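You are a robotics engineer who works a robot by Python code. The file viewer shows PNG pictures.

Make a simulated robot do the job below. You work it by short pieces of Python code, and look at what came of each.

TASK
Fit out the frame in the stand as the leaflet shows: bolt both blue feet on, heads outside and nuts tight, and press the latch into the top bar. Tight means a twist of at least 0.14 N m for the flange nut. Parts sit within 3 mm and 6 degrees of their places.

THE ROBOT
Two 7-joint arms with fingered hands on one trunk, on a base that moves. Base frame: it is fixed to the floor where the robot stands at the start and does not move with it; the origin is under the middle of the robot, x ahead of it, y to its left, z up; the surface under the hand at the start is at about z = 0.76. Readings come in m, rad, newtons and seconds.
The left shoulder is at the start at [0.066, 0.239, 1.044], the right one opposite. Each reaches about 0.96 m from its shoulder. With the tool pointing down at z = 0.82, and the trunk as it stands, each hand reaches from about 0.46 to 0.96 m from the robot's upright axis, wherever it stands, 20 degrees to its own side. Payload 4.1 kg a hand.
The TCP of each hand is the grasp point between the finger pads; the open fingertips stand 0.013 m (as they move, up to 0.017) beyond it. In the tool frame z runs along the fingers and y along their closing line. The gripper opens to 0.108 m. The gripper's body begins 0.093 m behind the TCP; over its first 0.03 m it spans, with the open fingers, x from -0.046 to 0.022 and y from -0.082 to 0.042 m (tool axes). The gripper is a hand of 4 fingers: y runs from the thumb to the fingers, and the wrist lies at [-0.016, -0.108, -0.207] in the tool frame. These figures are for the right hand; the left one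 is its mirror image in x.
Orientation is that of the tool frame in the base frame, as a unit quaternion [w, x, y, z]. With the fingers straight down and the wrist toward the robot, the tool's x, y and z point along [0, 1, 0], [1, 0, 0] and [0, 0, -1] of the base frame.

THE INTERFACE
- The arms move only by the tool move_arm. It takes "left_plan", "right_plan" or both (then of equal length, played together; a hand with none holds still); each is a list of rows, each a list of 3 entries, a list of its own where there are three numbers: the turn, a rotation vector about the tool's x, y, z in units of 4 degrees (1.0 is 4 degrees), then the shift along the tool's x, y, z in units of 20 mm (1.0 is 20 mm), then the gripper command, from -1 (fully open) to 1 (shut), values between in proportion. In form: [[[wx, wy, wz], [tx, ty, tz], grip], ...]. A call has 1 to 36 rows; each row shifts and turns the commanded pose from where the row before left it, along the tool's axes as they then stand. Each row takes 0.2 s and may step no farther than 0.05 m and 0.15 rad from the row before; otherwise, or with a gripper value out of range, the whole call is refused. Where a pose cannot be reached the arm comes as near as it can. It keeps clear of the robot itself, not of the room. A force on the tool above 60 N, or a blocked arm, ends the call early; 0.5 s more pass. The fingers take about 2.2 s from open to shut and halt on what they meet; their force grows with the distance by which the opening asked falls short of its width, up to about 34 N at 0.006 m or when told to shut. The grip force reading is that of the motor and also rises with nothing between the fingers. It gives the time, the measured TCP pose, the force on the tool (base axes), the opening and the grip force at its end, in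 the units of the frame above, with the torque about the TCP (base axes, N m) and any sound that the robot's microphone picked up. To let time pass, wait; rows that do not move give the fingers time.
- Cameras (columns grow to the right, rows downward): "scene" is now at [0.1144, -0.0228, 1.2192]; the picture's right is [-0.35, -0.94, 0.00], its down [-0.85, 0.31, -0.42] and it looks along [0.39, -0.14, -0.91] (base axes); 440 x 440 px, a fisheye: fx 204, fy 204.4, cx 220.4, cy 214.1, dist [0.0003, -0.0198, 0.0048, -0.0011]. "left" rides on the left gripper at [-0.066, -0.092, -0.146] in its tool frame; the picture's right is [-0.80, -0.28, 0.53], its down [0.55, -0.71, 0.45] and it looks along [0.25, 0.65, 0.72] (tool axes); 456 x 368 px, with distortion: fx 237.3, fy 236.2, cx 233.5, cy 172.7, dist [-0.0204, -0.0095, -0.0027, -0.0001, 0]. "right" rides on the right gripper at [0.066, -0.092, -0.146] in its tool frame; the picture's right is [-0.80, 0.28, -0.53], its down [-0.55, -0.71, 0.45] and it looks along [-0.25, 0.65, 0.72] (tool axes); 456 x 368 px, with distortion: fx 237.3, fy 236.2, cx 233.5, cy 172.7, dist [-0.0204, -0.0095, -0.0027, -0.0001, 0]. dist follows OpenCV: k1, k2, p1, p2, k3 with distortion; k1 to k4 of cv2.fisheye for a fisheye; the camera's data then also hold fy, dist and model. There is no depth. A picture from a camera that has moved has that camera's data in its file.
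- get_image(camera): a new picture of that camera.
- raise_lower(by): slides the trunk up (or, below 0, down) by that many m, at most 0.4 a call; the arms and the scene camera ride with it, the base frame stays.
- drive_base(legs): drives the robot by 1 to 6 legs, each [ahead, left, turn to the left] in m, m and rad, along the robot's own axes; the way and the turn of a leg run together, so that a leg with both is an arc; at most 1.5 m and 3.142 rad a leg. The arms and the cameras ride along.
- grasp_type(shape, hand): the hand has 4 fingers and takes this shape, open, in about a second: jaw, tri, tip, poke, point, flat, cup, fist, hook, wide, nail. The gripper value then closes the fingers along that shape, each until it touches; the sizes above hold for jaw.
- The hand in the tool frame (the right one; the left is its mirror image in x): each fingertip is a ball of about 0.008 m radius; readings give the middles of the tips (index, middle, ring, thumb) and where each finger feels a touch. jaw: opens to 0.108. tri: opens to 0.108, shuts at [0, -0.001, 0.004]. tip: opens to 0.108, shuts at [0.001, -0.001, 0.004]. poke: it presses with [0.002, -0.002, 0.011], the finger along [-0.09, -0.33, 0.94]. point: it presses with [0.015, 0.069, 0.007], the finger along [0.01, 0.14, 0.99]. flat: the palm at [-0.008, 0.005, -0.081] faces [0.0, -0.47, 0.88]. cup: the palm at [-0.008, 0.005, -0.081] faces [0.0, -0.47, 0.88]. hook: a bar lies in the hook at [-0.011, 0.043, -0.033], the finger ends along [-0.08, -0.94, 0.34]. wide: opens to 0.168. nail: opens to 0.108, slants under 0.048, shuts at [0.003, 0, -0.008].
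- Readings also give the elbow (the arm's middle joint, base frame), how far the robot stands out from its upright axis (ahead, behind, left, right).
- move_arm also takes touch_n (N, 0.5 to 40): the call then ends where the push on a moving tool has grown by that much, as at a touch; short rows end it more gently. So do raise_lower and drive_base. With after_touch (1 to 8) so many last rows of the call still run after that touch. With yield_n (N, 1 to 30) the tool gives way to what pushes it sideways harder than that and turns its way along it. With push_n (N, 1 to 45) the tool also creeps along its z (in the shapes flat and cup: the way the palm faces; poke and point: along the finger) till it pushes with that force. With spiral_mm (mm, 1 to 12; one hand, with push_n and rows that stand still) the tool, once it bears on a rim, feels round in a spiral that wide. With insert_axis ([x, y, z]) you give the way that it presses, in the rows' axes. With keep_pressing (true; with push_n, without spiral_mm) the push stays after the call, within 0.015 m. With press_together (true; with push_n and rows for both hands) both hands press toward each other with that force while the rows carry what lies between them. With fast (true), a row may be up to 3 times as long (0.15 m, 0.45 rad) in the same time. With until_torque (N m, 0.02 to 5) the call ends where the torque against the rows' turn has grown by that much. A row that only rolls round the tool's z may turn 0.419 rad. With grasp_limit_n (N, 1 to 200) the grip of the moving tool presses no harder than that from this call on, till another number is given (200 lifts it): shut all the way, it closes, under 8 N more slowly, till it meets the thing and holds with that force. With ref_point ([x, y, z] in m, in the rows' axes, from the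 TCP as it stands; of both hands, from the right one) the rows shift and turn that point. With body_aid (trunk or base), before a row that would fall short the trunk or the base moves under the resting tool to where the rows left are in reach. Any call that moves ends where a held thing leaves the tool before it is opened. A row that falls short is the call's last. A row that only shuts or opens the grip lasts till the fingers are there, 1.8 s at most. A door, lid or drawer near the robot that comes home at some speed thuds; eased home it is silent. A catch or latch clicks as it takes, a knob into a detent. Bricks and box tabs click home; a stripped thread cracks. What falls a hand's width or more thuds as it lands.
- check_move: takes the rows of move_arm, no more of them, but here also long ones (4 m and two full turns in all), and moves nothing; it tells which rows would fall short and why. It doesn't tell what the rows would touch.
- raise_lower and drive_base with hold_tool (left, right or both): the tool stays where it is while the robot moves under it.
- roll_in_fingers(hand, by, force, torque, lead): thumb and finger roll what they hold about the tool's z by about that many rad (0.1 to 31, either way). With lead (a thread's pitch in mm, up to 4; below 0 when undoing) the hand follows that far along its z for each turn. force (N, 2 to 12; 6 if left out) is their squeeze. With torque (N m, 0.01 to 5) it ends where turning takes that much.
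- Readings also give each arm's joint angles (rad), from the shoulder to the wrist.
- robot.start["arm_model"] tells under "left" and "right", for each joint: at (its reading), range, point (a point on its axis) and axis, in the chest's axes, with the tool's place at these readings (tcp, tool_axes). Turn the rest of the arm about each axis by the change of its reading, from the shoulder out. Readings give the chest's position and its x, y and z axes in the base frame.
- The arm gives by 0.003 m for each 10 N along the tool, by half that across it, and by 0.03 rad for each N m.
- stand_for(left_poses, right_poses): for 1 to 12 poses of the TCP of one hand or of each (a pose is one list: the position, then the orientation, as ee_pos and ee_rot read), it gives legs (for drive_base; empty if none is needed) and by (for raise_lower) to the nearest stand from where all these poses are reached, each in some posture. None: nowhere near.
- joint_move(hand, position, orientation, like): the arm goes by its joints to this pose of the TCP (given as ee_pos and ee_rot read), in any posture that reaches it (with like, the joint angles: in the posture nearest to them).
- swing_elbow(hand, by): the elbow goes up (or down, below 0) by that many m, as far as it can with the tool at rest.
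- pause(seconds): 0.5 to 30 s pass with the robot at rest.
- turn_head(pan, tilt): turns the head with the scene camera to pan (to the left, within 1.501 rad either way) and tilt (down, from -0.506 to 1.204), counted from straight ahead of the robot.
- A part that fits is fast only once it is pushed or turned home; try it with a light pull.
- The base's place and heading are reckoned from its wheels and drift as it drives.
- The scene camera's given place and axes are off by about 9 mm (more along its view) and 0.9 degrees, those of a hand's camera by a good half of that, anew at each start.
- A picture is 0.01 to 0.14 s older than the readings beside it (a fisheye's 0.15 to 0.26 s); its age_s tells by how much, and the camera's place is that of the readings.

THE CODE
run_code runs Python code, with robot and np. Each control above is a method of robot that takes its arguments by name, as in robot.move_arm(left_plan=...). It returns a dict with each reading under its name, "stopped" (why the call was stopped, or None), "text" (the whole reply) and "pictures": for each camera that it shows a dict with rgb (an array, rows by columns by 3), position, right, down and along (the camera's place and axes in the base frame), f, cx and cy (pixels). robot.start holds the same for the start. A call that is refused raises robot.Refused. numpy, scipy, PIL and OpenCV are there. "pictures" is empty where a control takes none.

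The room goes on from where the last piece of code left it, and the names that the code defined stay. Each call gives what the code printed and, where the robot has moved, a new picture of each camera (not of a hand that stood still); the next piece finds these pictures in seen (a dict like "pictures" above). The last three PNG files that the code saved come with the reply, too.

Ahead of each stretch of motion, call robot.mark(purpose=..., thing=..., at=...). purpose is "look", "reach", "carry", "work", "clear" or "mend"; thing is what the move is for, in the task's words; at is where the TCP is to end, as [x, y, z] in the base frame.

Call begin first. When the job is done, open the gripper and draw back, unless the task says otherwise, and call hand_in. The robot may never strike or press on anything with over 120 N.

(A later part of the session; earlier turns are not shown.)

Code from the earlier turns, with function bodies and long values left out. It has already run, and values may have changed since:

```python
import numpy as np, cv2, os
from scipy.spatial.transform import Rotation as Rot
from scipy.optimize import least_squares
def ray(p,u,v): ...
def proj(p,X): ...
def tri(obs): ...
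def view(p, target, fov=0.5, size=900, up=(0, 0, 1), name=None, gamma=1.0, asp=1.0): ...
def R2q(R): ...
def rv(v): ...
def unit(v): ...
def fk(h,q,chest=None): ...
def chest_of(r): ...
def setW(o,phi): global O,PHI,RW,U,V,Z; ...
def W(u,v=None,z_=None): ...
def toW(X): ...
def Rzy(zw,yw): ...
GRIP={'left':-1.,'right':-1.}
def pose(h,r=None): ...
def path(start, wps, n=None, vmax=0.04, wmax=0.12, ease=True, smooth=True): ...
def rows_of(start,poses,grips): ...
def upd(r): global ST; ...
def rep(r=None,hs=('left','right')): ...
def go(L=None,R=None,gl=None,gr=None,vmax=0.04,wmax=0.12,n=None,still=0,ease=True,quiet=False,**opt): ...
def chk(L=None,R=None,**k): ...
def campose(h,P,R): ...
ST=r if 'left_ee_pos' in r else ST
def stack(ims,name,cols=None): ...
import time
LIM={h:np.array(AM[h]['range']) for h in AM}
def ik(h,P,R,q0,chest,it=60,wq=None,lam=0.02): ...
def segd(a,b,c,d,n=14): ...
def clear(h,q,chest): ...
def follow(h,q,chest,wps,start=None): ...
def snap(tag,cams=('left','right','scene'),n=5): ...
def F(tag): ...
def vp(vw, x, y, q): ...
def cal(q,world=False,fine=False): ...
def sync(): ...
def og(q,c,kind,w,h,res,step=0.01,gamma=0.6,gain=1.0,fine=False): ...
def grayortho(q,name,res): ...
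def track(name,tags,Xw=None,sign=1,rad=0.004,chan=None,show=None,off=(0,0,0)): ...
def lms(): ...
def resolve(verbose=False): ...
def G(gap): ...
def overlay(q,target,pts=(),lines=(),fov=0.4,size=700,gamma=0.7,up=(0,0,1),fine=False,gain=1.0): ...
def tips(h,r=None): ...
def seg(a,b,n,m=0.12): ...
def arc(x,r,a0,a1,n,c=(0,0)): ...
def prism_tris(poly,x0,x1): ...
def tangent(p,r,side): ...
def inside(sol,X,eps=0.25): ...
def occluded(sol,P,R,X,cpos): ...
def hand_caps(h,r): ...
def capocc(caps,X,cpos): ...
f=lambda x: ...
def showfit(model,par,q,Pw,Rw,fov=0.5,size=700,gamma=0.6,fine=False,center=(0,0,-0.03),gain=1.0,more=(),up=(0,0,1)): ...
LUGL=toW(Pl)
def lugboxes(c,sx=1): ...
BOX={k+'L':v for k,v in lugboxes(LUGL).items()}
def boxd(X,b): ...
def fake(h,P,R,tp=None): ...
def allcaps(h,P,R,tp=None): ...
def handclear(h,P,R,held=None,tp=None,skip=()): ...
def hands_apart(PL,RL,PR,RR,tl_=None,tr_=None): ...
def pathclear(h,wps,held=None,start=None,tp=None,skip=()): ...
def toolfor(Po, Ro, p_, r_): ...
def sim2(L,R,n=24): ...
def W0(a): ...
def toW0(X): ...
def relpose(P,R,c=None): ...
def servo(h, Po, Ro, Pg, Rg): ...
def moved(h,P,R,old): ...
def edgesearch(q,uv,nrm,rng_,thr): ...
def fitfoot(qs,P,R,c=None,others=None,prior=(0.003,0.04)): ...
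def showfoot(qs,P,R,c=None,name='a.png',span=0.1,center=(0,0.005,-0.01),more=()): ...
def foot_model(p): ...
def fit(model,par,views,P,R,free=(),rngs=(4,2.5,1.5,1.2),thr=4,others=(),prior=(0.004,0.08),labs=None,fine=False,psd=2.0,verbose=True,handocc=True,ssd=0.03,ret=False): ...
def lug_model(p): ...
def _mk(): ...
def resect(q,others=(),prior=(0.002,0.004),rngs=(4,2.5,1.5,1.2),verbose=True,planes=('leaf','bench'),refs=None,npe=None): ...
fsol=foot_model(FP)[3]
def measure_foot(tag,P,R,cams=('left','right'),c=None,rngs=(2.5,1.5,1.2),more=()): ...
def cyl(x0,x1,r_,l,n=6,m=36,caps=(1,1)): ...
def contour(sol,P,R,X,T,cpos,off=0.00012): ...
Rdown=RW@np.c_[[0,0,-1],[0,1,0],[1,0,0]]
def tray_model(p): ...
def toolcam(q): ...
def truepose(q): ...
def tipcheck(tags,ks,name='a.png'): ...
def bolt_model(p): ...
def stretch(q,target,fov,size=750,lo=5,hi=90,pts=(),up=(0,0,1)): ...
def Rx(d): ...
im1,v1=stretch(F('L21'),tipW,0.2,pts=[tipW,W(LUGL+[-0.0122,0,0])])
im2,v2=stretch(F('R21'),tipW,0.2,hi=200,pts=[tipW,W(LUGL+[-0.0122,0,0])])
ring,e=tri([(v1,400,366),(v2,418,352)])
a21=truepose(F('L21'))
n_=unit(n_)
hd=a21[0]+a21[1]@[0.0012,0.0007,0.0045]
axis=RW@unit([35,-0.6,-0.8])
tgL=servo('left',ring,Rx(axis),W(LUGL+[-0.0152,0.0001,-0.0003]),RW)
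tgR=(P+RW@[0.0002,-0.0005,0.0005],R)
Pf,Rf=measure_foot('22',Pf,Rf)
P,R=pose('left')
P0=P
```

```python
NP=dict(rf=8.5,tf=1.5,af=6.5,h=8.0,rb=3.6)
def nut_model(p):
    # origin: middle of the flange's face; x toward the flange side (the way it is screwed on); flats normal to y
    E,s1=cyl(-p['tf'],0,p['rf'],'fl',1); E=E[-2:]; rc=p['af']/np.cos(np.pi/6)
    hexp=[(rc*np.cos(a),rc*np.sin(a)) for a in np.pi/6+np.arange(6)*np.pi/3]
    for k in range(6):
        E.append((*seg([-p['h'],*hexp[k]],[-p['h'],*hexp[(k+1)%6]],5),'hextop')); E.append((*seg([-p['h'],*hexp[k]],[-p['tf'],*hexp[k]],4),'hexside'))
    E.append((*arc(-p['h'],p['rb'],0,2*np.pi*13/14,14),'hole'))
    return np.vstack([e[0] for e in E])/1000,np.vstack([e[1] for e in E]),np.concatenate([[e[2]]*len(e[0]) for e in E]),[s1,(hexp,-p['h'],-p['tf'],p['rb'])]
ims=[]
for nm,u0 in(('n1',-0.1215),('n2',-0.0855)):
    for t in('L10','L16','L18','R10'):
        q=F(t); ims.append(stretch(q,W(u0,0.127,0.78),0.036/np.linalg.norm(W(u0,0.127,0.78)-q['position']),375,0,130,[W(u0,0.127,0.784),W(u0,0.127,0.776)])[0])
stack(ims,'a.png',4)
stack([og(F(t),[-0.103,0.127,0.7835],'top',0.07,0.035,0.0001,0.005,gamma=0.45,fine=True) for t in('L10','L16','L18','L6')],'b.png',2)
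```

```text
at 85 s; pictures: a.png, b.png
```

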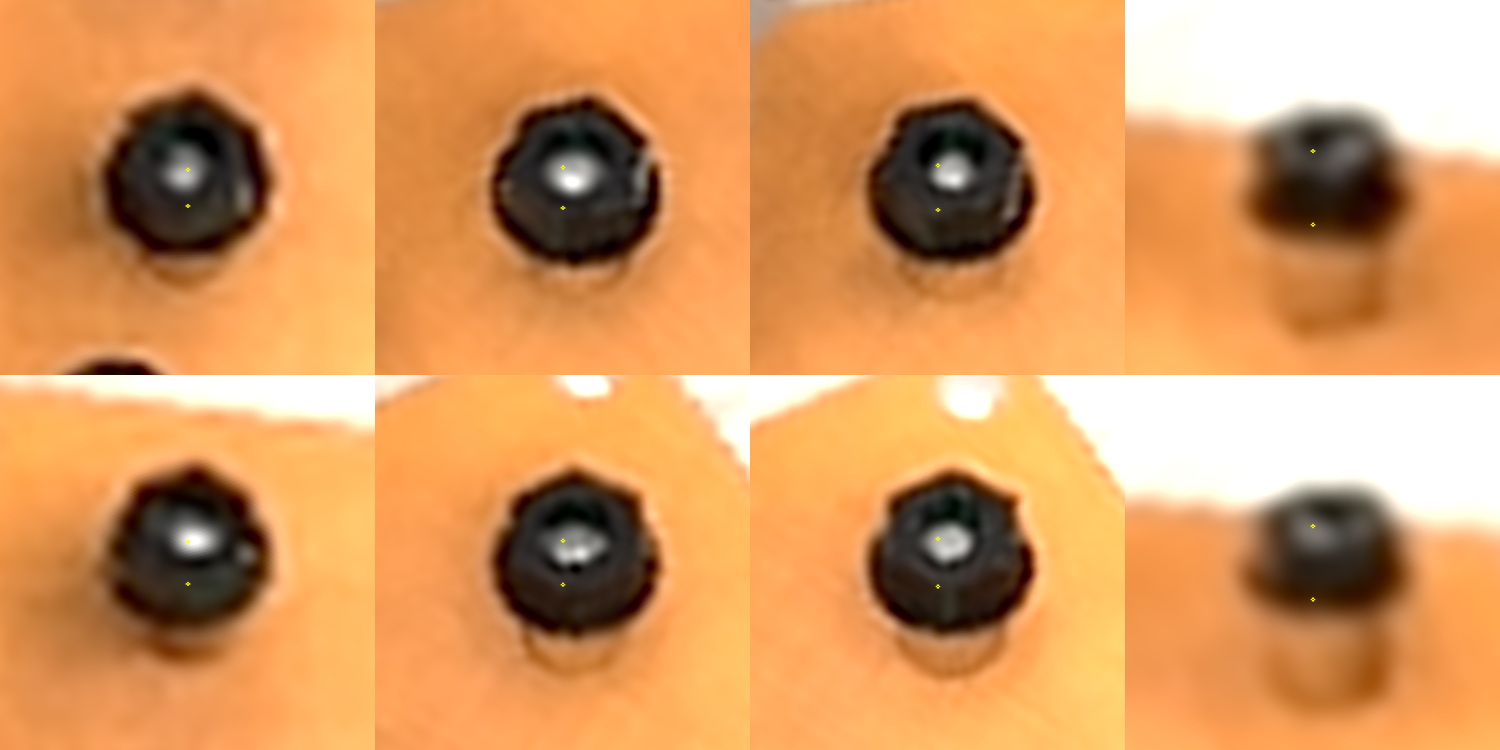

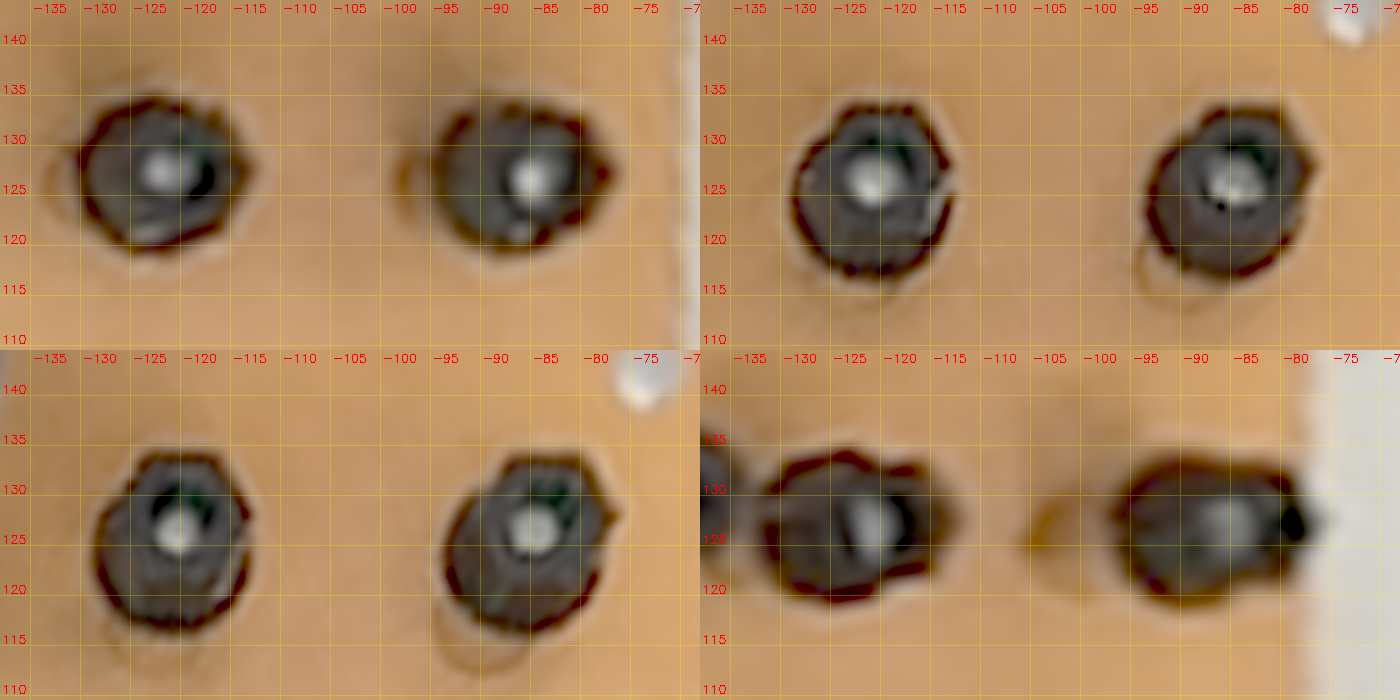

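```python
NUT={}; ims=[]
NP=dict(rf=8.0,tf=1.5,af=6.2,h=7.0,rb=3.6)
for nm,c0 in(('n1',[-0.120,0.127,0.7778]),('n2',[-0.0842,0.1268,0.7778])):
    vs_=[(F(t),None) for t in('L10','L16','L18','L19','R10','L6')]
    P,R,pp,_=fit(nut_model,NP,vs_,W(c0),Rdown,free=('rf','af','h'),fine=True,rngs=(2,1.2,1.2),prior=(0.002,0.02),ssd=0.002,handocc=False,psd=1.0,labs=['flrim','hextop','hexside'],thr=8)
    NUT[nm]=toW(P); print(nm,toW(P),np.degrees(Rot.from_matrix(Rdown.T@R).as_rotvec()))
    ims+=[showfit(nut_model,pp,q,P,R,0.036/np.linalg.norm(P-q['position']),300,fine=True,center=(-0.003,0,0)) for q,_ in vs_[:5]]
stack(ims,'a.png',5); NP=pp
```

```text
n [20, 20, 19, 20, 28, 24] rms px 0.19 moved mm [-0.2  0.3  0.4] deg [ 0.5 -0.2 -0.9] sd [0.1  0.13 0.44] [0.8  0.99 1.  ] scale [ 0. -0.  0. -0. -0. -0.] {'rf': (8.19, 0.56), 'af': (6.3, 0.06), 'h': (6.7, 0.47)}
n1 [-0.1202  0.1273  0.7782] [ 0.5454 -0.1979 -0.9481]
n [21, 29, 30, 29, 27, 24] rms px 0.18 moved mm [0.3 0.4 0.6] deg [0.7 0.7 0. ] sd [0.09 0.12 0.52] [0.62 0.91 0.97] scale [-0.  0.  0. -0. -0.  0.] {'rf': (8.14, 0.74), 'af': (6.38, 0.04), 'h': (6.11, 0.53)}
n2 [-0.0839  0.1272  0.7784] [0.6757 0.7429 0.0183]
at 85 s; pictures: a.png
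```

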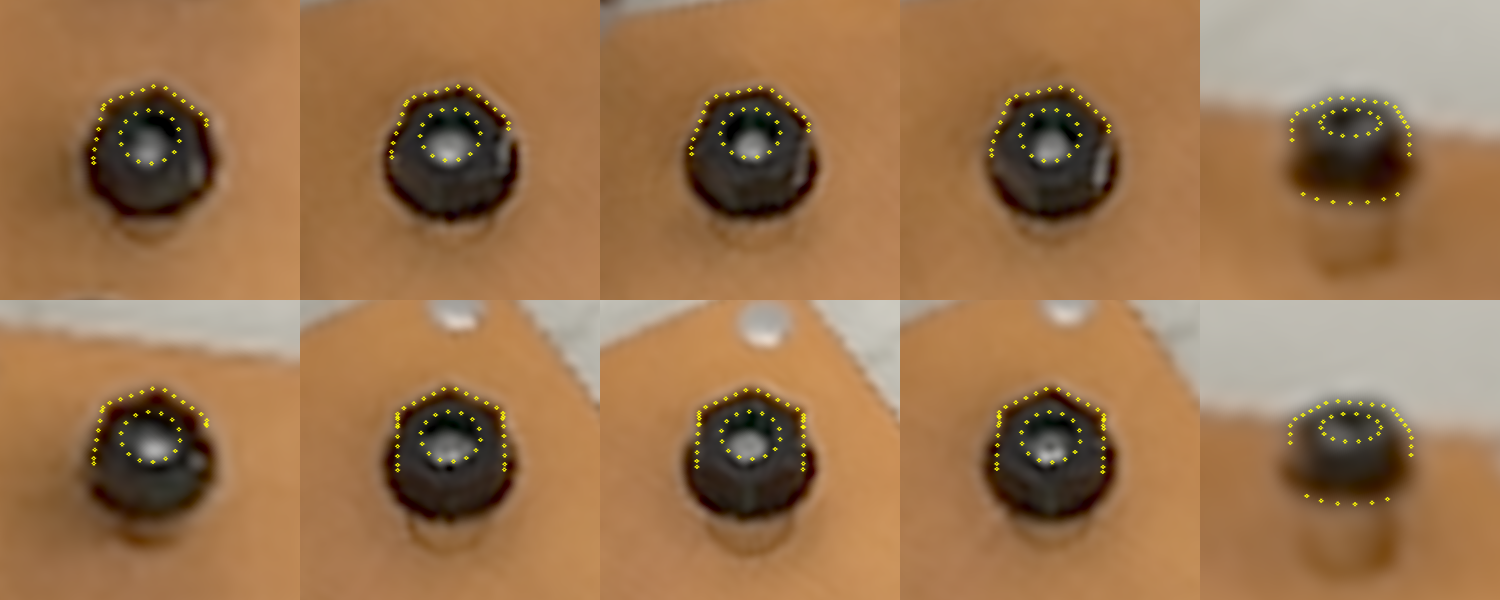

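```python
NP.update(rf=8.1,af=6.4,h=6.7)
FOOTL=(toW(Pf),RW.T@Rf)
BOX['footL']=(LUGL+[-0.0135,-0.014,-0.086],LUGL+[0.0135,0.03,0.011])
BOX['parts']=(np.array([-0.27,0.116,0.75]),np.array([-0.186,0.14,0.809]))
Rn=Rzy([0,0,-1],[0.866,0.5,0]); Pn=NUT['n1']+[0,0,0.0067-0.0012+0.0036]
PL,RL=pose('left'); PR,RR=pose('right')
Lpark=(W(-0.39,0.15,0.97),Rzy([0.45,0,-0.89],[0.89,0.15,0.45]))
lm=path((PL,RL),[Lpark],10,ease=False); rm=path((PR,RR),[(PR,Rn)],10,ease=False)
Lw=[(PL-U*0.03,RL),(W(-0.24,0.06,1.0),lm[5][1]),Lpark]
Rw=[(PR-RR[:,2]*0.05,RR),(W(-0.075,-0.085,0.90),rm[1][1]),(W(-0.12,-0.01,0.88),rm[6][1]),(W(Pn+[0,0,0.045]),Rn)]
tpR=[[0.009,0.0285,0.004],[-0.01,0.029,0.004],[-0.027,-0.0075,-0.06],[-0.003,-0.030,0.003]]
pathclear('left',Lw); pathclear('right',Rw,tp=tpR)
n=26; a=path((PL,RL),Lw,18); a+=[a[-1]]*(n-18); b=path((PR,RR),Rw[:1],6)+path(Rw[0],Rw[1:],n-6)
print([hands_apart(*x,*y,tr_=tpR) for x,y in zip(a,b)][::2])
kw=dict(left_plan=rows_of((PL,RL),a,[G(0.001)]*3+[G(0.03)]*(n-3)),right_plan=rows_of((PR,RR),b,[G(0.043)]*n))
print(robot.check_move(**kw)['text'][:300])
for h,w_ in(('left',Lw),('right',Rw)):
    for x in follow(h,ST[h+'_joint angles'],chest_of(ST),w_): print(x)
print(proj(campose('left',*Lpark),[W(NUT['n1']),W(LUGL)]))
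```

```text
left (0.0034, 'th1-footL')    left (0.0464, 'f1-footL')    left (0.1652, 'f3-parts')
    right (0.001, 'th1-footL')    right (0.0212, 'f3-footL')    right (0.01, 'f2-footL')    right (0.0158, 'palm-footL')
[(0.033, 'f3-th1'), (0.0677, 'f3-th1'), (0.1116, 'th1-th1'), (0.1443, 'th1-th1'), (0.1674, 'th1-th1'), (0.1906, 'th1-th1'), (0.2209, 'f1-th1'), (0.2536, 'f1-th1'), (0.2853, 'f1-th1'), (0.2525, 'f0-cam'), (0.1946, 'f0-cam'), (0.1313, 'f0-cam'), (0.0926, 'f0-cam')]
right hand would fall short: row 17, 18, 19, 20, 21, 22, 23, 24, 25, 26 (row 17: joint 5 at its end (1 is at the shoulder); short by 0.006 m and 0.087 rad; the last pose is in reach with the trunk moved by -0.05 m; with body_aid the robot looks for a place from which the rows are in reach)
left fing
(array([ 0.07,  0.15, -0.83,  2.16, -0.92, -0.9 ,  2.45]), np.float64(0.0), (np.float64(0.106), 'wr-lugL'), (array([-0.56, -0.16,  0.79]), array([-0.28, -0.15,  0.98])))
(array([ 0.13,  1.27, -0.65,  2.41, -0.39, -0.41,  2.09]), np.float64(0.0), (np.float64(0.125), 'wr-lugL'), (array([-0.8 ,  0.05,  1.05]), array([-0.47,  0.04,  1.06])))
(array([-0.43,  1.59, -0.01,  2.1 , -0.51,  0.31,  1.83]), np.float64(0.0), (np.float64(0.238), 'wr-bench'), (array([-0.87,  0.  ,  1.18]), array([-0.58,  0.15,  1.11])))
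(array([-0.1 ,  0.27, -0.64,  2.14,  1.58,  0.65,  0.2 ]), np.float64(0.0), (np.float64(0.065), 'wr-lugL'), (array([-0.14, -0.6 ,  0.8 ]), array([-0.13, -0.25,  0.81])))
(array([-0.1 ,  0.42, -0.68,  2.36,  2.2 ,  0.74, -0.57]), np.float64(0.0), (np.float64(0.1), 'wr-lugL'), (array([-0.1 , -0.63,  0.81]), array([-0.16, -0.3 ,  0.86])))
(array([ 0.09, -0.18, -0.4 ,  2.3 ,  2.78,  1.51, -2.26]), np.float64(0.011), (np.float64(0.059), 'wr-lugL'), (array([-0.22, -0.43,  0.8 ]), array([-0.19, -0.18,  1.03])))
(array([ 0.66, -0.37, -0.27,  1.51,  2.55,  1.73, -2.43]), np.float64(0.0), (np.float64(0.047), 'wr-lugL'), (array([-0.19, -0.25,  0.9 ]), array([-0.21,  0.06,  1.04])))
[[307.5713 191.151 ]
 [323.3891  42.3608]]
at 85 s; pictures: scene
```

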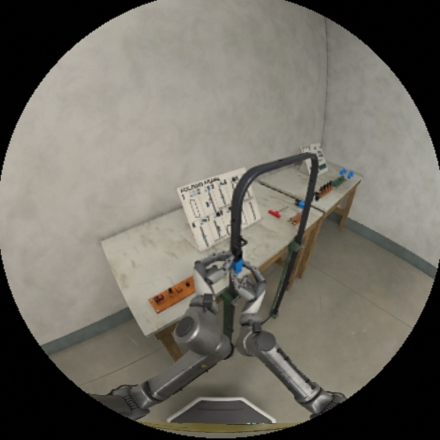

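```python
ch=chest_of(ST)
def ikE(h,P,R,q0,ch,elbow=None):
    # IK with the elbow drawn toward a wanted point
    q,e=ik(h,P,R,q0,ch,60)
    if elbow is not None:
        def f(x):
            p,T,pts,_=fk(h,x,ch); return np.r_[(p-P)*1000,Rot.from_matrix(R@T.T).as_rotvec()*300,(pts[3]-elbow)*10]
        q=least_squares(f,np.clip(q,LIM[h][:,0]+0.11,LIM[h][:,1]-0.11),bounds=(LIM[h][:,0]+0.1,LIM[h][:,1]-0.1)).x
    return q
def fkoff(h):
    p,T,_,_=fk(h,ST[h+'_joint angles'],chest_of(ST)); return pose(h)[0]-p
def jposes(h,qs,n,ch):
    qs=np.array(qs); d=np.r_[0,np.cumsum([max(np.abs(qs[i+1]-qs[i]).max()/0.15,np.linalg.norm(fk(h,qs[i+1],ch)[0]-fk(h,qs[i],ch)[0])/0.035) for i in range(len(qs)-1)])]
    w=np.ones(n); w[-1]=0.45; w[-2]=0.85; t=np.cumsum(w)/w.sum()*d[-1]
    Q=np.array([[np.interp(x,d,qs[:,k]) for k in range(7)] for x in t]); return [fk(h,q,ch)[:2] for q in Q],Q,d[-1]
q0=ik('right',*Rw[0],ST['right_joint angles'],ch)[0]
qT=ikE('right',*Rw[-1],[0.8,0.1,-1.0,1.4,0,-1.5,1.4],ch,W(-0.08,-0.26,0.95)); print(q0.round(2),qT.round(2),clear('right',qT,ch))
for f in np.linspace(0,1,9):
    q=q0+(qT-q0)*f; p,T,_,_=fk('right',q,ch); print(round(f,2),toW(p).round(3),(RW.T@T[:,2]).round(2),(RW.T@T[:,1]).round(2),handclear('right',p,T,tp=tpR),clear('right',q,ch)[:2])
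```

```text
[-0.1   0.27 -0.64  2.14  1.58  0.65  0.2 ] [ 0.9  -0.06 -0.98  1.41  0.08 -1.84  1.5 ] (np.float64(0.075), 'fore-lugL', array([-0.08, -0.24,  0.94]), array([-0.21,  0.06,  1.04]))
0.0 [-0.019 -0.073  0.914] [-0.    0.9   0.43] [ 1.  0. -0.] (0.0223, 'th1-footL') (np.float64(0.089), 'wr-lugL')
0.12 [-0.097 -0.004  0.938] [-0.39  0.83  0.41] [0.92 0.34 0.18] (-0.009, 'f2-footL') (np.float64(0.036), 'wr-lugL')
0.25 [-0.178  0.046  0.932] [-0.69  0.68  0.24] [0.72 0.63 0.28] (0.0301, 'palm-footL') (np.float64(0.035), 'wr-lugL')
0.38 [-0.243  0.08   0.9  ] [-0.87  0.5  -0.02] [0.48 0.84 0.26] (0.0523, 'wrist-footL') (np.float64(0.055), 'wr-lugL')
0.5 [-0.277  0.102  0.852] [-0.89  0.32 -0.32] [0.3  0.95 0.12] (0.0221, 'f4-parts') (np.float64(0.039), 'wr-lugL')
0.62 [-0.274  0.117  0.806] [-0.78  0.18 -0.59] [ 0.27  0.96 -0.07] (-0.007, 'f3-parts') (np.float64(0.037), 'wr-lugL')
0.75 [-0.237  0.127  0.78 ] [-0.58  0.08 -0.81] [ 0.41  0.89 -0.2 ] (-0.0105, 'f3-tray') (np.float64(0.052), 'fore-lugL')
0.88 [-0.179  0.131  0.787] [-0.3   0.02 -0.95] [ 0.65  0.74 -0.19] (-0.0038, 'th1-parts') (np.float64(0.064), 'fore-lugL')
1.0 [-0.12   0.127  0.832] [-0.  0. -1.] [0.87 0.5  0.  ] (0.0336, 'th1-parts') (np.float64(0.075), 'fore-lugL')
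at 85 s; pictures: none, as the robot has not moved
```

```python
def plan2(Rw,n=28):
    a=path((PL,RL),Lw,18); a+=[a[-1]]*(n-18); b=path((PR,RR),Rw[:1],5)+path(Rw[0],Rw[1:],n-5)
    return dict(left_plan=rows_of((PL,RL),a,[G(0.001)]*3+[G(0.03)]*(n-3)),right_plan=rows_of((PR,RR),b,[G(0.043)]*n)),a,b
for v2,v3 in [((W(-0.09,-0.12,0.90),Rzy([-0.62,0.78,0.1],[0.8,0.6,0.1])),(W(-0.15,-0.01,0.89),Rzy([-0.35,0.4,-0.85],[0.65,0.75,0.1]))),
              ((W(-0.10,-0.10,0.91),Rzy([-0.6,0.8,-0.1],[0.8,0.6,0.2])),(W(-0.16,0.02,0.88),Rzy([-0.3,0.4,-0.85],[0.7,0.7,0.1])))]:
    Rw=[(PR-RR[:,2]*0.05,RR),v2,v3,(W(Pn+[0,0,0.045]),Rn)]
    kw,a,b=plan2(Rw); print(robot.check_move(**kw)['text'].split('\n')[0]); pathclear('right',Rw,tp=tpR); print(min(hands_apart(*x,*y,tr_=tpR) for x,y in zip(a,b)))
    for x in follow('right',ST['right_joint angles'],ch,Rw): print(x)
```

```text
every row is in reach
    right (0.001, 'th1-footL')    right (0.0225, 'f3-footL')    right (0.0168, 'palm-footL')    right (0.0256, 'f4-footL')
(0.0337, 'f3-th1')
(array([-0.1 ,  0.27, -0.64,  2.14,  1.58,  0.65,  0.2 ]), np.float64(0.0), (np.float64(0.065), 'wr-lugL'), (array([-0.14, -0.6 ,  0.8 ]), array([-0.13, -0.25,  0.81])))
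(array([ 0.04,  0.84, -0.73,  2.33,  2.11,  0.29,  0.03]), np.float64(0.0), (np.float64(0.103), 'wr-lugL'), (array([ 0.04, -0.67,  0.9 ]), array([-0.05, -0.35,  0.85])))
(array([ 2.  ,  0.42, -2.39,  2.25,  2.86,  0.99,  0.36]), np.float64(0.086), (np.float64(0.014), 'wr-lugL'), (array([ 0.03, -0.22,  1.34]), array([-0.05, -0.2 ,  1.01])))
(array([ 2.05,  0.27, -2.39,  1.47,  2.47, -0.36,  1.05]), np.float64(0.206), (np.float64(-0.055), 'fore-postL'), (array([-0.03, -0.19,  1.34]), array([0.02, 0.05, 1.1 ])))
right hand would fall short: row 18, 19, 20, 21, 22, 23, 24, 25, 26, 27, 28 (row 18: joint 5 at its end (1 is at the shoulder); short by 0.011 m and 0.07 rad; the last pose is in reach with the trunk moved by -0.05 m; with body_aid the robot looks for a place from which the rows are in reach)
    right (0.001, 'th1-footL')    right (0.0201, 'f3-footL')    right (0.0159, 'palm-footL')    right (0.0336, 'th1-parts')
(0.0337, 'f3-th1')
(array([-0.1 ,  0.27, -0.64,  2.14,  1.58,  0.65,  0.2 ]), np.float64(0.0), (np.float64(0.065), 'wr-lugL'), (array([-0.14, -0.6 ,  0.8 ]), array([-0.13, -0.25,  0.81])))
(array([ 0.26,  0.93, -0.85,  2.39,  2.5 ,  0.49, -0.4 ]), np.float64(0.0), (np.float64(0.097), 'wr-lugL'), (array([ 0.09, -0.63,  0.94]), array([-0.06, -0.33,  0.89])))
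(array([ 1.8 ,  0.51, -2.26,  2.17,  2.83,  0.99,  0.19]), np.float64(0.123), (np.float64(0.001), 'wr-lugL'), (array([ 0.08, -0.24,  1.28]), array([-0.05, -0.19,  0.97])))
(array([ 2.06, -0.02, -2.32,  1.61,  1.37, -0.83,  2.5 ]), np.float64(0.233), (np.float64(-0.062), 'wr-lugL'), (array([-0.12, -0.15,  1.3 ]), array([-0.21,  0.06,  1.04])))
at 85 s; pictures: scene
```

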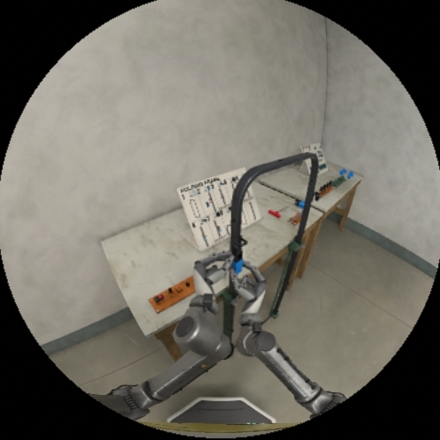

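```python
def torso_clear(h,q,ch):
    p,T,pts,_=fk(h,q,ch); c,C=ch; a=c+C@[0.0,0,0.05]; b=c+C@[0.0,0,-0.6]; hd=c+C@[0.06,0,0.2]
    return min(segd(pts[3],pts[5],a,b)-0.05-0.17,np.linalg.norm(pts[5]-hd)-0.06-0.12,segd(pts[5],p,a,b)-0.06-0.17)
def jopt(h,q0,q1,ch,k=3,tp=None,held=None,mh=0.035,ma=0.05,other=None,iters=12):
    q0=np.array(q0);q1=np.array(q1); x0=np.array([q0+(q1-q0)*(i+1)/(k+1) for i in range(k)]).ravel()
    lo=np.tile(LIM[h][:,0]+0.15,k); hi=np.tile(LIM[h][:,1]-0.12,k)
    def f(x):
        Q=np.vstack([q0,x.reshape(k,7),q1]); o=[np.diff(Q,axis=0).ravel()*0.3]; Ps=np.array([fk(h,q,ch)[0] for q in Q]); o.append(np.diff(Ps,axis=0).ravel()*4)
        for i in range(k+1):
            for s in((0.33,0.66,1.0) if i<k else (0.33,0.66)):
                q=Q[i]+(Q[i+1]-Q[i])*s; p,T,pts,_=fk(h,q,ch); caps,_n=allcaps(h,p,T,tp)
                X=toW(np.array([[a+t*(b-a) for t in(0,0.5,1)] for a,b,_r in caps])); rr=np.array([c[2] for c in caps])[:,None]
                d=min((boxd(X,bx)-rr).min() for bx in BOX.values())
                if held is not None: d=min(d,min(boxd(toW(held@T.T+p),bx).min() for bx in BOX.values()))
                A=toW(pts[3]+np.linspace(0,1,8)[:,None]*(pts[5]-pts[3])); da=min(boxd(A,bx).min() for bx in BOX.values())-0.05
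                o.append([60*max(0,mh-d),40*max(0,ma-da),20*max(0,0.02-torso_clear(h,q,ch))])
        return np.concatenate(o)
    s=least_squares(f,np.clip(x0,lo+1e-3,hi-1e-3),bounds=(lo,hi),max_nfev=iters,diff_step=1e-3); return np.vstack([q0,s.x.reshape(k,7),q1])
t0=time.time()
Q=jopt('right',q0,qT,ch,3,tpR); print(time.time()-t0)
ps,QQ,dd=jposes('right',Q,22,ch); print(dd)
for (p,T),q in list(zip(ps,QQ))[::2]: print(toW(p).round(3),(RW.T@T[:,2]).round(2),q.round(2),handclear('right',p,T,tp=tpR),clear('right',q,ch)[0],round(torso_clear('right',q,ch),3))
```

```text
6.964852571487427
28.484451558470354
[-0.056 -0.056  0.89 ] [-0.11  0.9   0.42] [-0.11  0.27 -0.68  2.1   1.6   0.56  0.27] (0.0067, 'f1-footL') 0.09 0.06
[-0.136 -0.033  0.844] [-0.31  0.86  0.41] [-0.11  0.25 -0.76  2.03  1.65  0.36  0.4 ] (0.047, 'palm-clampL') 0.08 0.041
[-0.221 -0.029  0.803] [-0.47  0.77  0.43] [-0.11  0.24 -0.83  1.95  1.7   0.17  0.53] (0.043, 'f3-bench') 0.111 0.02
[-0.255  0.008  0.839] [-0.74  0.6   0.3 ] [ 0.03  0.2  -0.84  1.92  1.38 -0.04  0.61] (0.0382, 'f4-bench') 0.076 0.055
[-0.268  0.051  0.866] [-0.87  0.49 -0.04] [ 0.19  0.16 -0.83  1.89  0.97 -0.26  0.67] (0.0545, 'f3-parts') 0.069 0.091
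[-0.252  0.098  0.888] [-0.76  0.5  -0.41] [ 0.35  0.13 -0.82  1.87  0.57 -0.47  0.73] (0.0448, 'wrist-footL') 0.048 0.119
[-0.245  0.126  0.871] [-0.48  0.38 -0.79] [ 0.54  0.09 -0.85  1.83  0.42 -0.86  0.62] (0.035, 'th1-parts') 0.049 0.148
[-0.201  0.137  0.881] [-0.04  0.25 -0.97] [ 0.74  0.05 -0.89  1.78  0.28 -1.26  0.49] (0.0483, 'th1-parts') 0.071 0.176
[-0.166  0.134  0.881] [ 0.13  0.08 -0.99] [ 0.84  0.01 -0.92  1.69  0.19 -1.53  0.64] (0.0576, 'th1-parts') 0.076 0.186
[-0.148  0.132  0.853] [ 0.04 -0.02 -1.  ] [ 0.87 -0.02 -0.95  1.56  0.14 -1.67  1.04] (0.0366, 'th1-parts') 0.075 0.182
[-0.126  0.128  0.835] [-0.   -0.01 -1.  ] [ 0.9  -0.06 -0.98  1.44  0.09 -1.81  1.41] (0.0317, 'th1-parts') 0.075 0.177
at 85 s; pictures: none, as the robot has not moved
```

```python
w0=(PR-RR[:,2]*0.07,RR); q0=ik('right',*w0,ST['right_joint angles'],ch)[0]
q1=ikE('right',W(-0.125,-0.105,0.91),Rzy([-0.8,0.6,0.0],[0.6,0.8,0.0]),[0,0.4,-0.6,2.2,1.0,-0.4,1.0],ch,W(-0.10,-0.64,0.82))
q2=ikE('right',W(-0.175,0.05,0.89),Rzy([-0.45,0.35,-0.82],[0.62,0.78,0.0]),[0.4,0.2,-0.8,2.0,0.4,-1.0,1.0],ch,W(-0.08,-0.42,0.86))
print(q0.round(2),q1.round(2),q2.round(2),qT.round(2),sep='\n')
ps,QQ,dd=jposes('right',[q0,q1,q2,qT],22,ch); print(dd)
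for (p,T),q in list(zip(ps,QQ))[::2]: print(toW(p).round(3),(RW.T@T[:,2]).round(2),q.round(2),handclear('right',p,T,tp=tpR),clear('right',q,ch)[0],round(torso_clear('right',q,ch),3))
b=path((PR,RR),[w0],5)+ps[:-1]+[(W(Pn+[0,0,0.045]),Rn)]; n=len(b); a=path((PL,RL),Lw,18); a+=[a[-1]]*(n-18)
kw=dict(left_plan=rows_of((PL,RL),a,[G(0.001)]*3+[G(0.03)]*(n-3)),right_plan=rows_of((PR,RR),b,[G(0.043)]*n))
print(max(np.linalg.norm(x[0])*4 for x in kw['right_plan']),max(np.linalg.norm(x[1])*20 for x in kw['right_plan']))
print(robot.check_move(**kw)['text'].split('\n')[0]); print(min(hands_apart(*x,*y,tr_=tpR) for x,y in zip(a,b)))
```

```text
[-0.14  0.3  -0.65  2.15  1.52  0.66  0.26]
[-0.13  0.43 -0.46  2.35  1.02 -0.54  0.98]
[ 0.48  0.09 -0.8   2.09  0.13 -1.5   1.28]
[ 0.9  -0.06 -0.98  1.41  0.08 -1.84  1.5 ]
18.918070915053615
[-0.033 -0.087  0.923] [-0.13  0.88  0.45] [-0.14  0.31 -0.63  2.17  1.47  0.52  0.34] (0.027, 'f3-footL') 0.101 0.078
[-0.066 -0.082  0.945] [-0.38  0.82  0.42] [-0.14  0.34 -0.59  2.22  1.36  0.26  0.5 ] (0.0166, 'f3-footL') 0.093 0.096
[-0.096 -0.084  0.948] [-0.58  0.75  0.32] [-0.13  0.37 -0.54  2.26  1.24 -0.01  0.66] (0.0262, 'f3-footL') 0.092 0.113
[-0.117 -0.092  0.935] [-0.72  0.67  0.17] [-0.13  0.4  -0.5   2.3   1.13 -0.28  0.82] (0.0339, 'f2-footL') 0.096 0.13
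[-0.126 -0.104  0.909] [-0.8   0.6  -0.01] [-0.12  0.43 -0.46  2.35  1.02 -0.54  0.98] (0.048, 'f2-footL') 0.102 0.144
[-0.158 -0.052  0.885] [-0.83  0.49 -0.26] [ 0.04  0.33 -0.56  2.27  0.77 -0.81  1.06] (0.0218, 'palm-footL') 0.052 0.136
[-0.175 -0.006  0.87 ] [-0.76  0.4  -0.51] [ 0.21  0.24 -0.65  2.2   0.52 -1.07  1.15] (0.0193, 'palm-footL') 0.028 0.131
[-0.178  0.032  0.875] [-0.59  0.36 -0.72] [ 0.38  0.14 -0.74  2.13  0.28 -1.34  1.23] (0.0331, 'wrist-footL') 0.038 0.132
[-0.173  0.068  0.872] [-0.4   0.29 -0.87] [ 0.55  0.06 -0.83  1.99  0.12 -1.56  1.32] (0.0508, 'wrist-footL') 0.06 0.142
[-0.157  0.102  0.839] [-0.24  0.15 -0.96] [ 0.71  0.01 -0.9   1.72  0.1  -1.69  1.4 ] (0.033, 'th1-parts') 0.082 0.16
[-0.129  0.124  0.831] [-0.05  0.03 -1.  ] [ 0.87 -0.05 -0.97  1.47  0.09 -1.81  1.48] (0.0271, 'th1-parts') 0.076 0.174
8.372222712875443 34.706706713275366
every row is in reach
(0.0349, 'f3-th1')
at 85 s; pictures: scene
```

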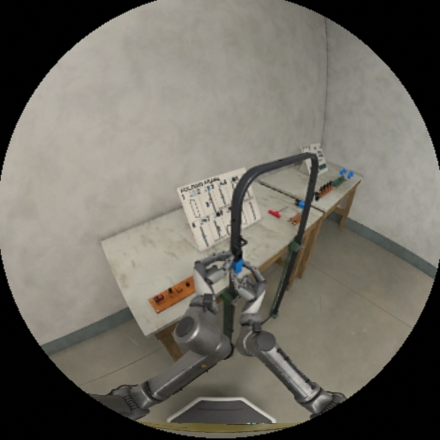

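```python
w0=(PR-RR[:,2]*0.08,RR); q0=ik('right',*w0,ST['right_joint angles'],ch)[0]
q1=ikE('right',W(-0.14,-0.115,0.91),Rzy([-0.8,0.6,0.0],[0.6,0.8,0.0]),q1,ch,W(-0.10,-0.64,0.82))
q2=ikE('right',W(-0.20,0.04,0.89),Rzy([-0.42,0.35,-0.83],[0.66,0.75,0.0]),q2,ch,W(-0.09,-0.42,0.86))
robot.mark(purpose="clear", thing="first blue foot and bolt", at=W(-0.14,-0.115,0.91).tolist())
go(R=(PR,RR),gr=G(0.043),n=1,quiet=True)
PL,RL=pose('left'); PR,RR=pose('right')
ps,QQ,dd=jposes('right',[q0,q1],10,ch)
b=path((PR,RR),[w0],6)+ps; n=len(b); Lw[0]=(PL-U*0.03,RL); a=path((PL,RL),Lw,n)
kw=dict(left_plan=rows_of((PL,RL),a,[G(0.001)]*3+[G(0.03)]*(n-3)),right_plan=rows_of((PR,RR),b,[G(0.043)]*n))
print(robot.check_move(**kw)['text'].split('\n')[0],min(hands_apart(*x,*y,tr_=tpR) for x,y in zip(a,b)))
r=upd(robot.move_arm(**kw)); GRIP.update(left=G(0.03),right=G(0.043)); rep(); print(toW(ST['right_elbow']),q1.round(2))
Pf,Rf=measure_foot('25',W(LUGL),RW@rv([-0.05,0,0]),rngs=(5,3,1.5,1.2))
```

```text
every row is in reach (0.0351, 'f3-th1')
t 91.5 stopped: None
  left W [-0.391   0.152   0.9681] z [ 0.455 -0.    -0.89 ] y [0.88  0.151 0.45 ] F [ 0.8 -0.2  0.7] T [-0.02 -0.02 -0.01] gap 0.0311 gf 0.0 q [-0.431, 1.576, -0.005, 2.1, -0.524, 0.318, 1.84]
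  right W [-0.1407 -0.1157  0.9099] z [-0.799  0.602  0.004] y [ 0.602  0.799 -0.006] F [0.3 0.4 0. ] T [ 0.    0.07 -0.01] gap 0.0445 gf 0.1 q [0.431, 1.031, -1.066, 2.388, 2.342, 0.351, 0.066]
  * left joints allow a turn about the tool's z of [6.109, -1.047]
  * right joints allow a turn about the tool's z of [3.142, -0.175]
[ 0.1292 -0.6119  0.9853] [-0.16  0.45 -0.51  2.38  0.96 -0.5   1.01]
L25 pts 203 edges 223 rms 0.15 0.22 TCP err W mm [ 1.1  1.3 -2.1] rot mrad [ 5.3 -0.4  0.7]
R25 pts 121 edges 57 rms 0.12 0.28 TCP err W mm [ 0.   0.6 -1.3] rot mrad [ 0.1  1.5 -1.1]
n [99, 98] rms px 0.28 moved mm [ 0.9  0.1 -2.6] deg [-4.6 -0.2  0. ] sd [0.06 0.16 0.09] [0.21 0.09 0.19] scale [0.008 0.   ] {}
rel to lug mm [ 0.87  0.13 -2.59] rot deg [-7.46 -0.19  0.01]
at 91 s; pictures: scene, right, left, a.png
```

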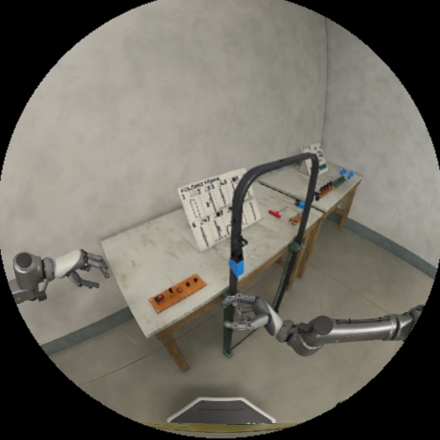

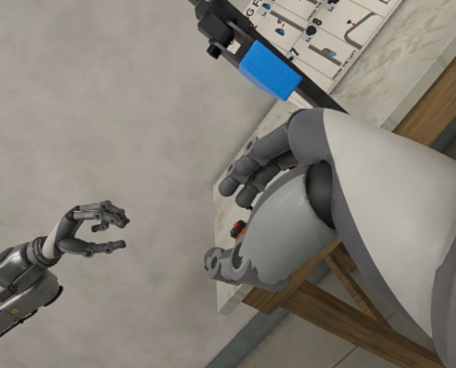

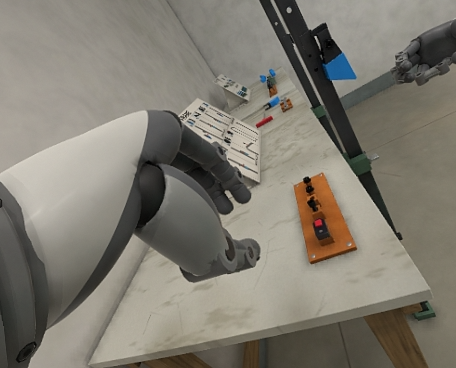

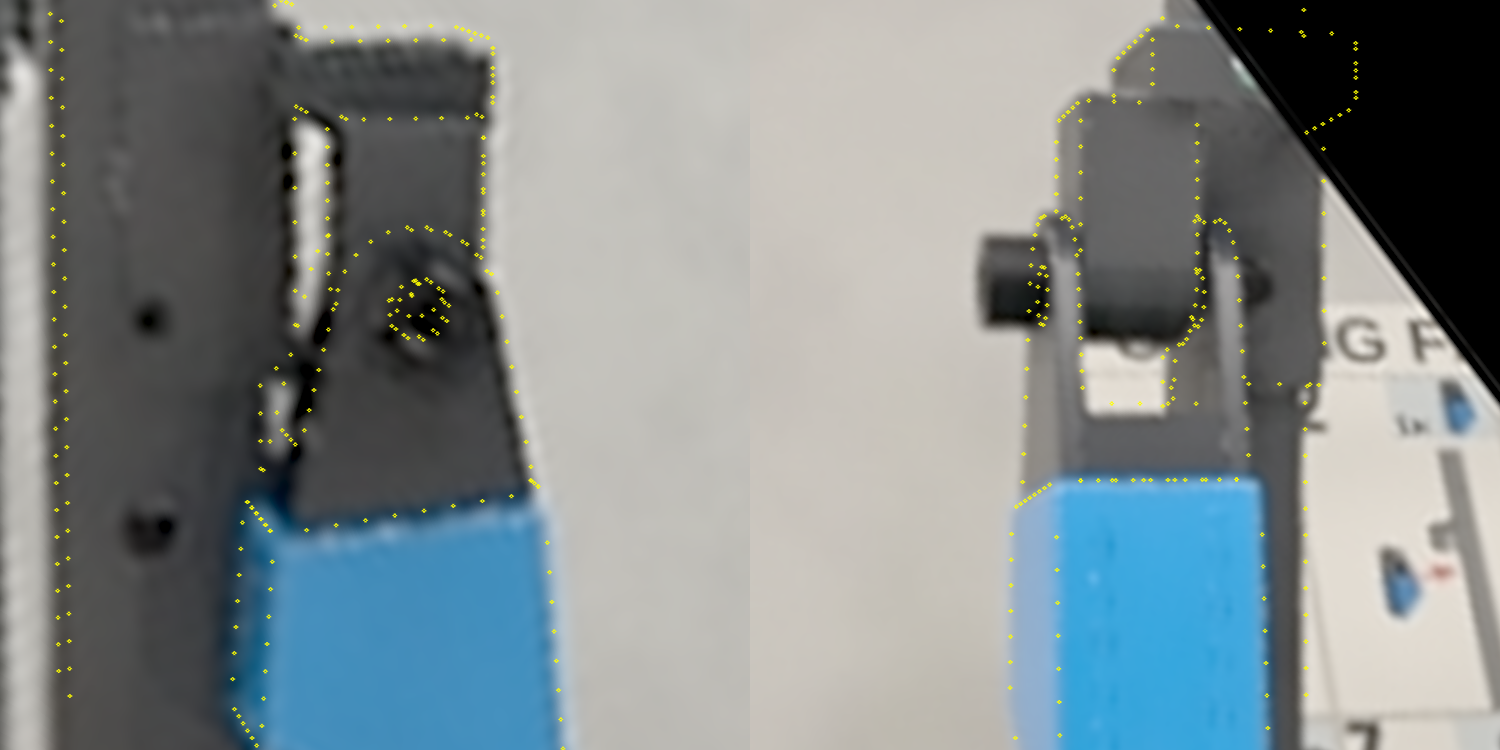

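```python
ch=chest_of(ST); qn=np.array(ST['right_joint angles'])
BOX['footL']=(LUGL+[-0.021,-0.024,-0.086],LUGL+[0.0135,0.026,0.011])
def jcheck(h,qa,qb,tp=None,other=True,n=9):
    ch=chest_of(ST); oh='left' if h=='right' else 'right'
    for f in np.linspace(0,1,n):
        q=np.array(qa)+(np.array(qb)-qa)*f; p,T,_,_=fk(h,q,ch)
        ap=hands_apart(*pose('left'),p,T,tr_=tp) if h=='right' else hands_apart(p,T,*pose('right'),tl_=tp)
        print(round(f,2),toW(p).round(3),(RW.T@T[:,2]).round(2),handclear(h,p,T,tp=tp),clear(h,q,ch)[:2],round(torso_clear(h,q,ch),3),ap)
for P_,R_,E_ in[(W(-0.19,0.0,0.93),Rzy([-0.35,0.35,-0.87],[0.7,0.7,0]),W(-0.02,-0.45,0.92)),(W(-0.21,-0.06,0.95),Rzy([-0.55,0.45,-0.7],[0.65,0.75,0]),W(0.02,-0.5,0.93))]:
    qq=ikE('right',P_,R_,q2,ch,E_); print(qq.round(2)); jcheck('right',qn,qq)
```

```text
[ 0.66  0.22 -1.01  2.29  0.12 -1.79  1.65]
0.0 [-0.141 -0.118  0.911] [-0.8  0.6  0. ] (0.0559, 'f2-footL') (np.float64(0.121), 'wr-lugL') 0.16 (0.3218, 'f1-f1')
0.12 [-0.209 -0.121  0.938] [-0.94  0.33  0.04] (0.0766, 'palm-footL') (np.float64(0.117), 'wr-lugL') 0.139 (0.2702, 'f1-f1')
0.25 [-0.262 -0.132  0.94 ] [-1.    0.07 -0.06] (0.1091, 'palm-footL') (np.float64(0.127), 'wr-lugL') 0.109 (0.2495, 'f1-f3')
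0.38 [-0.294 -0.136  0.921] [-0.96 -0.1  -0.24] (0.1062, 'wrist-footL') (np.float64(0.125), 'wr-lugL') 0.091 (0.231, 'f1-f0')
0.5 [-0.305 -0.123  0.896] [-0.88 -0.17 -0.45] (0.095, 'wrist-footL') (np.float64(0.113), 'wr-lugL') 0.099 (0.2154, 'f1-f0')
0.62 [-0.295 -0.095  0.877] [-0.76 -0.14 -0.63] (0.087, 'wrist-footL') (np.float64(0.108), 'wr-lugL') 0.129 (0.1976, 'f1-f0')
0.75 [-0.269 -0.056  0.875] [-0.64 -0.03 -0.77] (0.0856, 'wrist-footL') (np.float64(0.111), 'wr-lugL') 0.16 (0.1838, 'f1-f0')
0.88 [-0.232 -0.021  0.894] [-0.5   0.15 -0.85] (0.0835, 'wrist-footL') (np.float64(0.105), 'wr-lugL') 0.151 (0.1884, 'f1-f1')
1.0 [-0.19 -0.    0.93] [-0.35  0.35 -0.87] (0.0576, 'palm-footL') (np.float64(0.092), 'wr-lugL') 0.132 (0.2075, 'f1-f1')
[ 0.08 -0.3  -0.67  2.41 -0.09 -1.71  0.87]
0.0 [-0.141 -0.118  0.911] [-0.8  0.6  0. ] (0.0559, 'f2-footL') (np.float64(0.121), 'wr-lugL') 0.16 (0.3218, 'f1-f1')
0.12 [-0.226 -0.121  0.948] [-0.93  0.36  0.06] (0.0894, 'palm-footL') (np.float64(0.128), 'wr-lugL') 0.125 (0.2596, 'f1-f3')
0.25 [-0.29  -0.129  0.967] [-0.99  0.16 -0.01] (0.1339, 'wrist-footL') (np.float64(0.153), 'wr-lugL') 0.095 (0.2348, 'f1-f3')
0.38 [-0.331 -0.126  0.97 ] [-0.98  0.07 -0.16] (0.1374, 'wrist-footL') (np.float64(0.157), 'wr-lugL') 0.083 (0.2135, 'f1-f2')
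0.5 [-0.349 -0.105  0.966] [-0.94  0.1  -0.33] (0.1348, 'wrist-footL') (np.float64(0.154), 'wr-lugL') 0.093 (0.1898, 'f1-f2')
0.62 [-0.342 -0.073  0.962] [-0.86  0.2  -0.48] (0.1316, 'wrist-footL') (np.float64(0.155), 'wr-lugL') 0.095 (0.1636, 'f1-f2')
0.75 [-0.309 -0.042  0.96 ] [-0.75  0.32 -0.59] (0.1236, 'wrist-footL') (np.float64(0.152), 'wr-lugL') 0.054 (0.1487, 'f1-f1')
0.88 [-0.26  -0.029  0.955] [-0.63  0.4  -0.66] (0.108, 'palm-footL') (np.float64(0.133), 'wr-lugL') -0.005 (0.1608, 'f1-f1')
1.0 [-0.211 -0.045  0.944] [-0.55  0.44 -0.71] (0.0673, 'palm-footL') (np.float64(0.112), 'wr-lugL') -0.06 (0.2136, 'f1-f1')
at 91 s; pictures: none, as the robot has not moved
```

```python
Pj=W(-0.125,0.115,0.885)
qq=ikE('right',Pj,Rn,qT,ch,W(-0.05,-0.27,0.97)); print(qq.round(2)); jcheck('right',qn,qq,n=11)
```

```text
[ 1.15  0.13 -1.19  1.61  0.49 -1.91  1.8 ]
0.0 [-0.141 -0.118  0.911] [-0.8  0.6  0. ] (0.0559, 'f2-footL') (np.float64(0.121), 'wr-lugL') 0.16 (0.3218, 'f1-f1')
0.1 [-0.181 -0.1    0.92 ] [-0.92  0.4   0.02] (0.0491, 'palm-footL') (np.float64(0.093), 'wr-lugL') 0.167 (0.2742, 'f1-f1')
0.2 [-0.216 -0.088  0.913] [-0.98  0.18 -0.04] (0.0529, 'palm-footL') (np.float64(0.075), 'wr-lugL') 0.168 (0.2393, 'f1-f1')
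0.3 [-0.241 -0.077  0.892] [-0.99 -0.01 -0.17] (0.0462, 'wrist-footL') (np.float64(0.062), 'wr-lugL') 0.168 (0.2181, 'f1-f1')
0.4 [-0.253 -0.061  0.864] [-0.94 -0.15 -0.32] (0.0201, 'wrist-footL') (np.float64(0.037), 'wr-lugL') 0.177 (0.2048, 'f1-f0')
0.5 [-0.25  -0.039  0.835] [-0.84 -0.24 -0.48] (-0.0078, 'wrist-footL') (np.float64(0.008), 'wr-lugL') 0.198 (0.204, 'f1-f0')
0.6 [-0.235 -0.01   0.813] [-0.72 -0.28 -0.63] (-0.0227, 'wrist-footL') (np.float64(-0.006), 'wr-lugL') 0.23 (0.2142, 'f1-f0')
0.7 [-0.21   0.023  0.803] [-0.57 -0.27 -0.77] (0.0016, 'wrist-footL') (np.float64(0.007), 'fore-lugL') 0.265 (0.1841, 'f0-cam')
0.8 [-0.18   0.059  0.81 ] [-0.4  -0.22 -0.89] (0.0167, 'f1-parts') (np.float64(0.019), 'fore-lugL') 0.26 (0.1422, 'f0-cam')
0.9 [-0.149  0.091  0.838] [-0.21 -0.12 -0.97] (0.0414, 'f1-parts') (np.float64(0.034), 'fore-lugL') 0.252 (0.1064, 'f0-cam')
1.0 [-0.125  0.115  0.885] [-0.  0. -1.] (0.0699, 'th1-parts') (np.float64(0.052), 'fore-lugL') 0.242 (0.0848, 'f0-cam')
at 91 s; pictures: none, as the robot has not moved
```

```python
P_,R_=W(-0.19,0.0,0.93),Rzy([-0.35,0.35,-0.87],[0.7,0.7,0]); qq=ikE('right',P_,R_,q2,ch,W(-0.02,-0.45,0.92))
robot.mark(purpose="reach", thing="first flange nut", at=W(Pn).tolist())
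r=upd(robot.joint_move(hand='right',position=P_.tolist(),orientation=R2q(R_),like=qq.tolist())); rep(r,['right']); print(toW(r['right_elbow']))
r=upd(robot.grasp_type(shape='tip',hand='right')); GRIP['right']=-1; print(r['right_fingertips'])
wp=[(W(-0.135,0.105,0.865),path((P_,R_),[(P_,Rn)],10,ease=False)[7][1]),(W(Pn+[0,0,0.025]),Rn)]
chk(R=wp); pathclear('right',wp)
for x in follow('right',ST['right_joint angles'],chest_of(ST),wp): print(x)
Pf,Rf=measure_foot('26',Pf,Rf,cams=('left','scene'),rngs=(3,1.5,1.2))
```

```text
t 94.4 stopped: None
  right W [-0.1896  0.0006  0.9309] z [-0.351  0.352 -0.868] y [0.708 0.706 0.   ] F [ 0.2 -0.2 -0.6] T [-0.04 -0.04  0.  ] gap 0.0445 gf 0.0 q [0.881, 0.41, -1.196, 2.335, 0.258, -1.703, 1.962]
[ 0.0672 -0.3369  0.9572]
[[0.0008, 0.0614, 0.0027], [-0.0105, -0.0051, -0.0471], [-0.0266, -0.0074, -0.0602], [-0.007, -0.0611, 0.0025]]
7 rows: every row is in reach
    right (0.0467, 'f3-footL')    right (0.0177, 'th1-parts')
(array([ 1.1 ,  0.19, -1.24,  1.72,  0.46, -1.8 ,  1.87]), np.float64(0.0), (np.float64(0.055), 'fore-lugL'), (array([ 0.02, -0.24,  1.01]), array([-0.2 ,  0.02,  1.07])))
(array([ 1.12,  0.11, -1.31,  1.48,  0.47, -1.74,  1.85]), np.float64(0.0), (np.float64(0.045), 'fore-lugL'), (array([-0.01, -0.22,  1.01]), array([-0.21,  0.06,  1.02])))
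L26 pts 208 edges 205 rms 0.16 0.24 TCP err W mm [ 0.8  1.2 -1.8] rot mrad [ 5.7 -0.2  0.3]
S26 pts 103 edges 140 rms 0.14 0.24 
n [17, 87] rms px 0.24 moved mm [1.9 0.6 1. ] deg [-0.   0.6  0.9] sd [0.44 0.52 0.53] [0.55 0.55 0.75] scale [-0.008 -0.052] {}
rel to lug mm [ 2.77  0.78 -1.6 ] rot deg [-7.47  0.5   0.9 ]
at 95 s; pictures: scene, right, a.png
```

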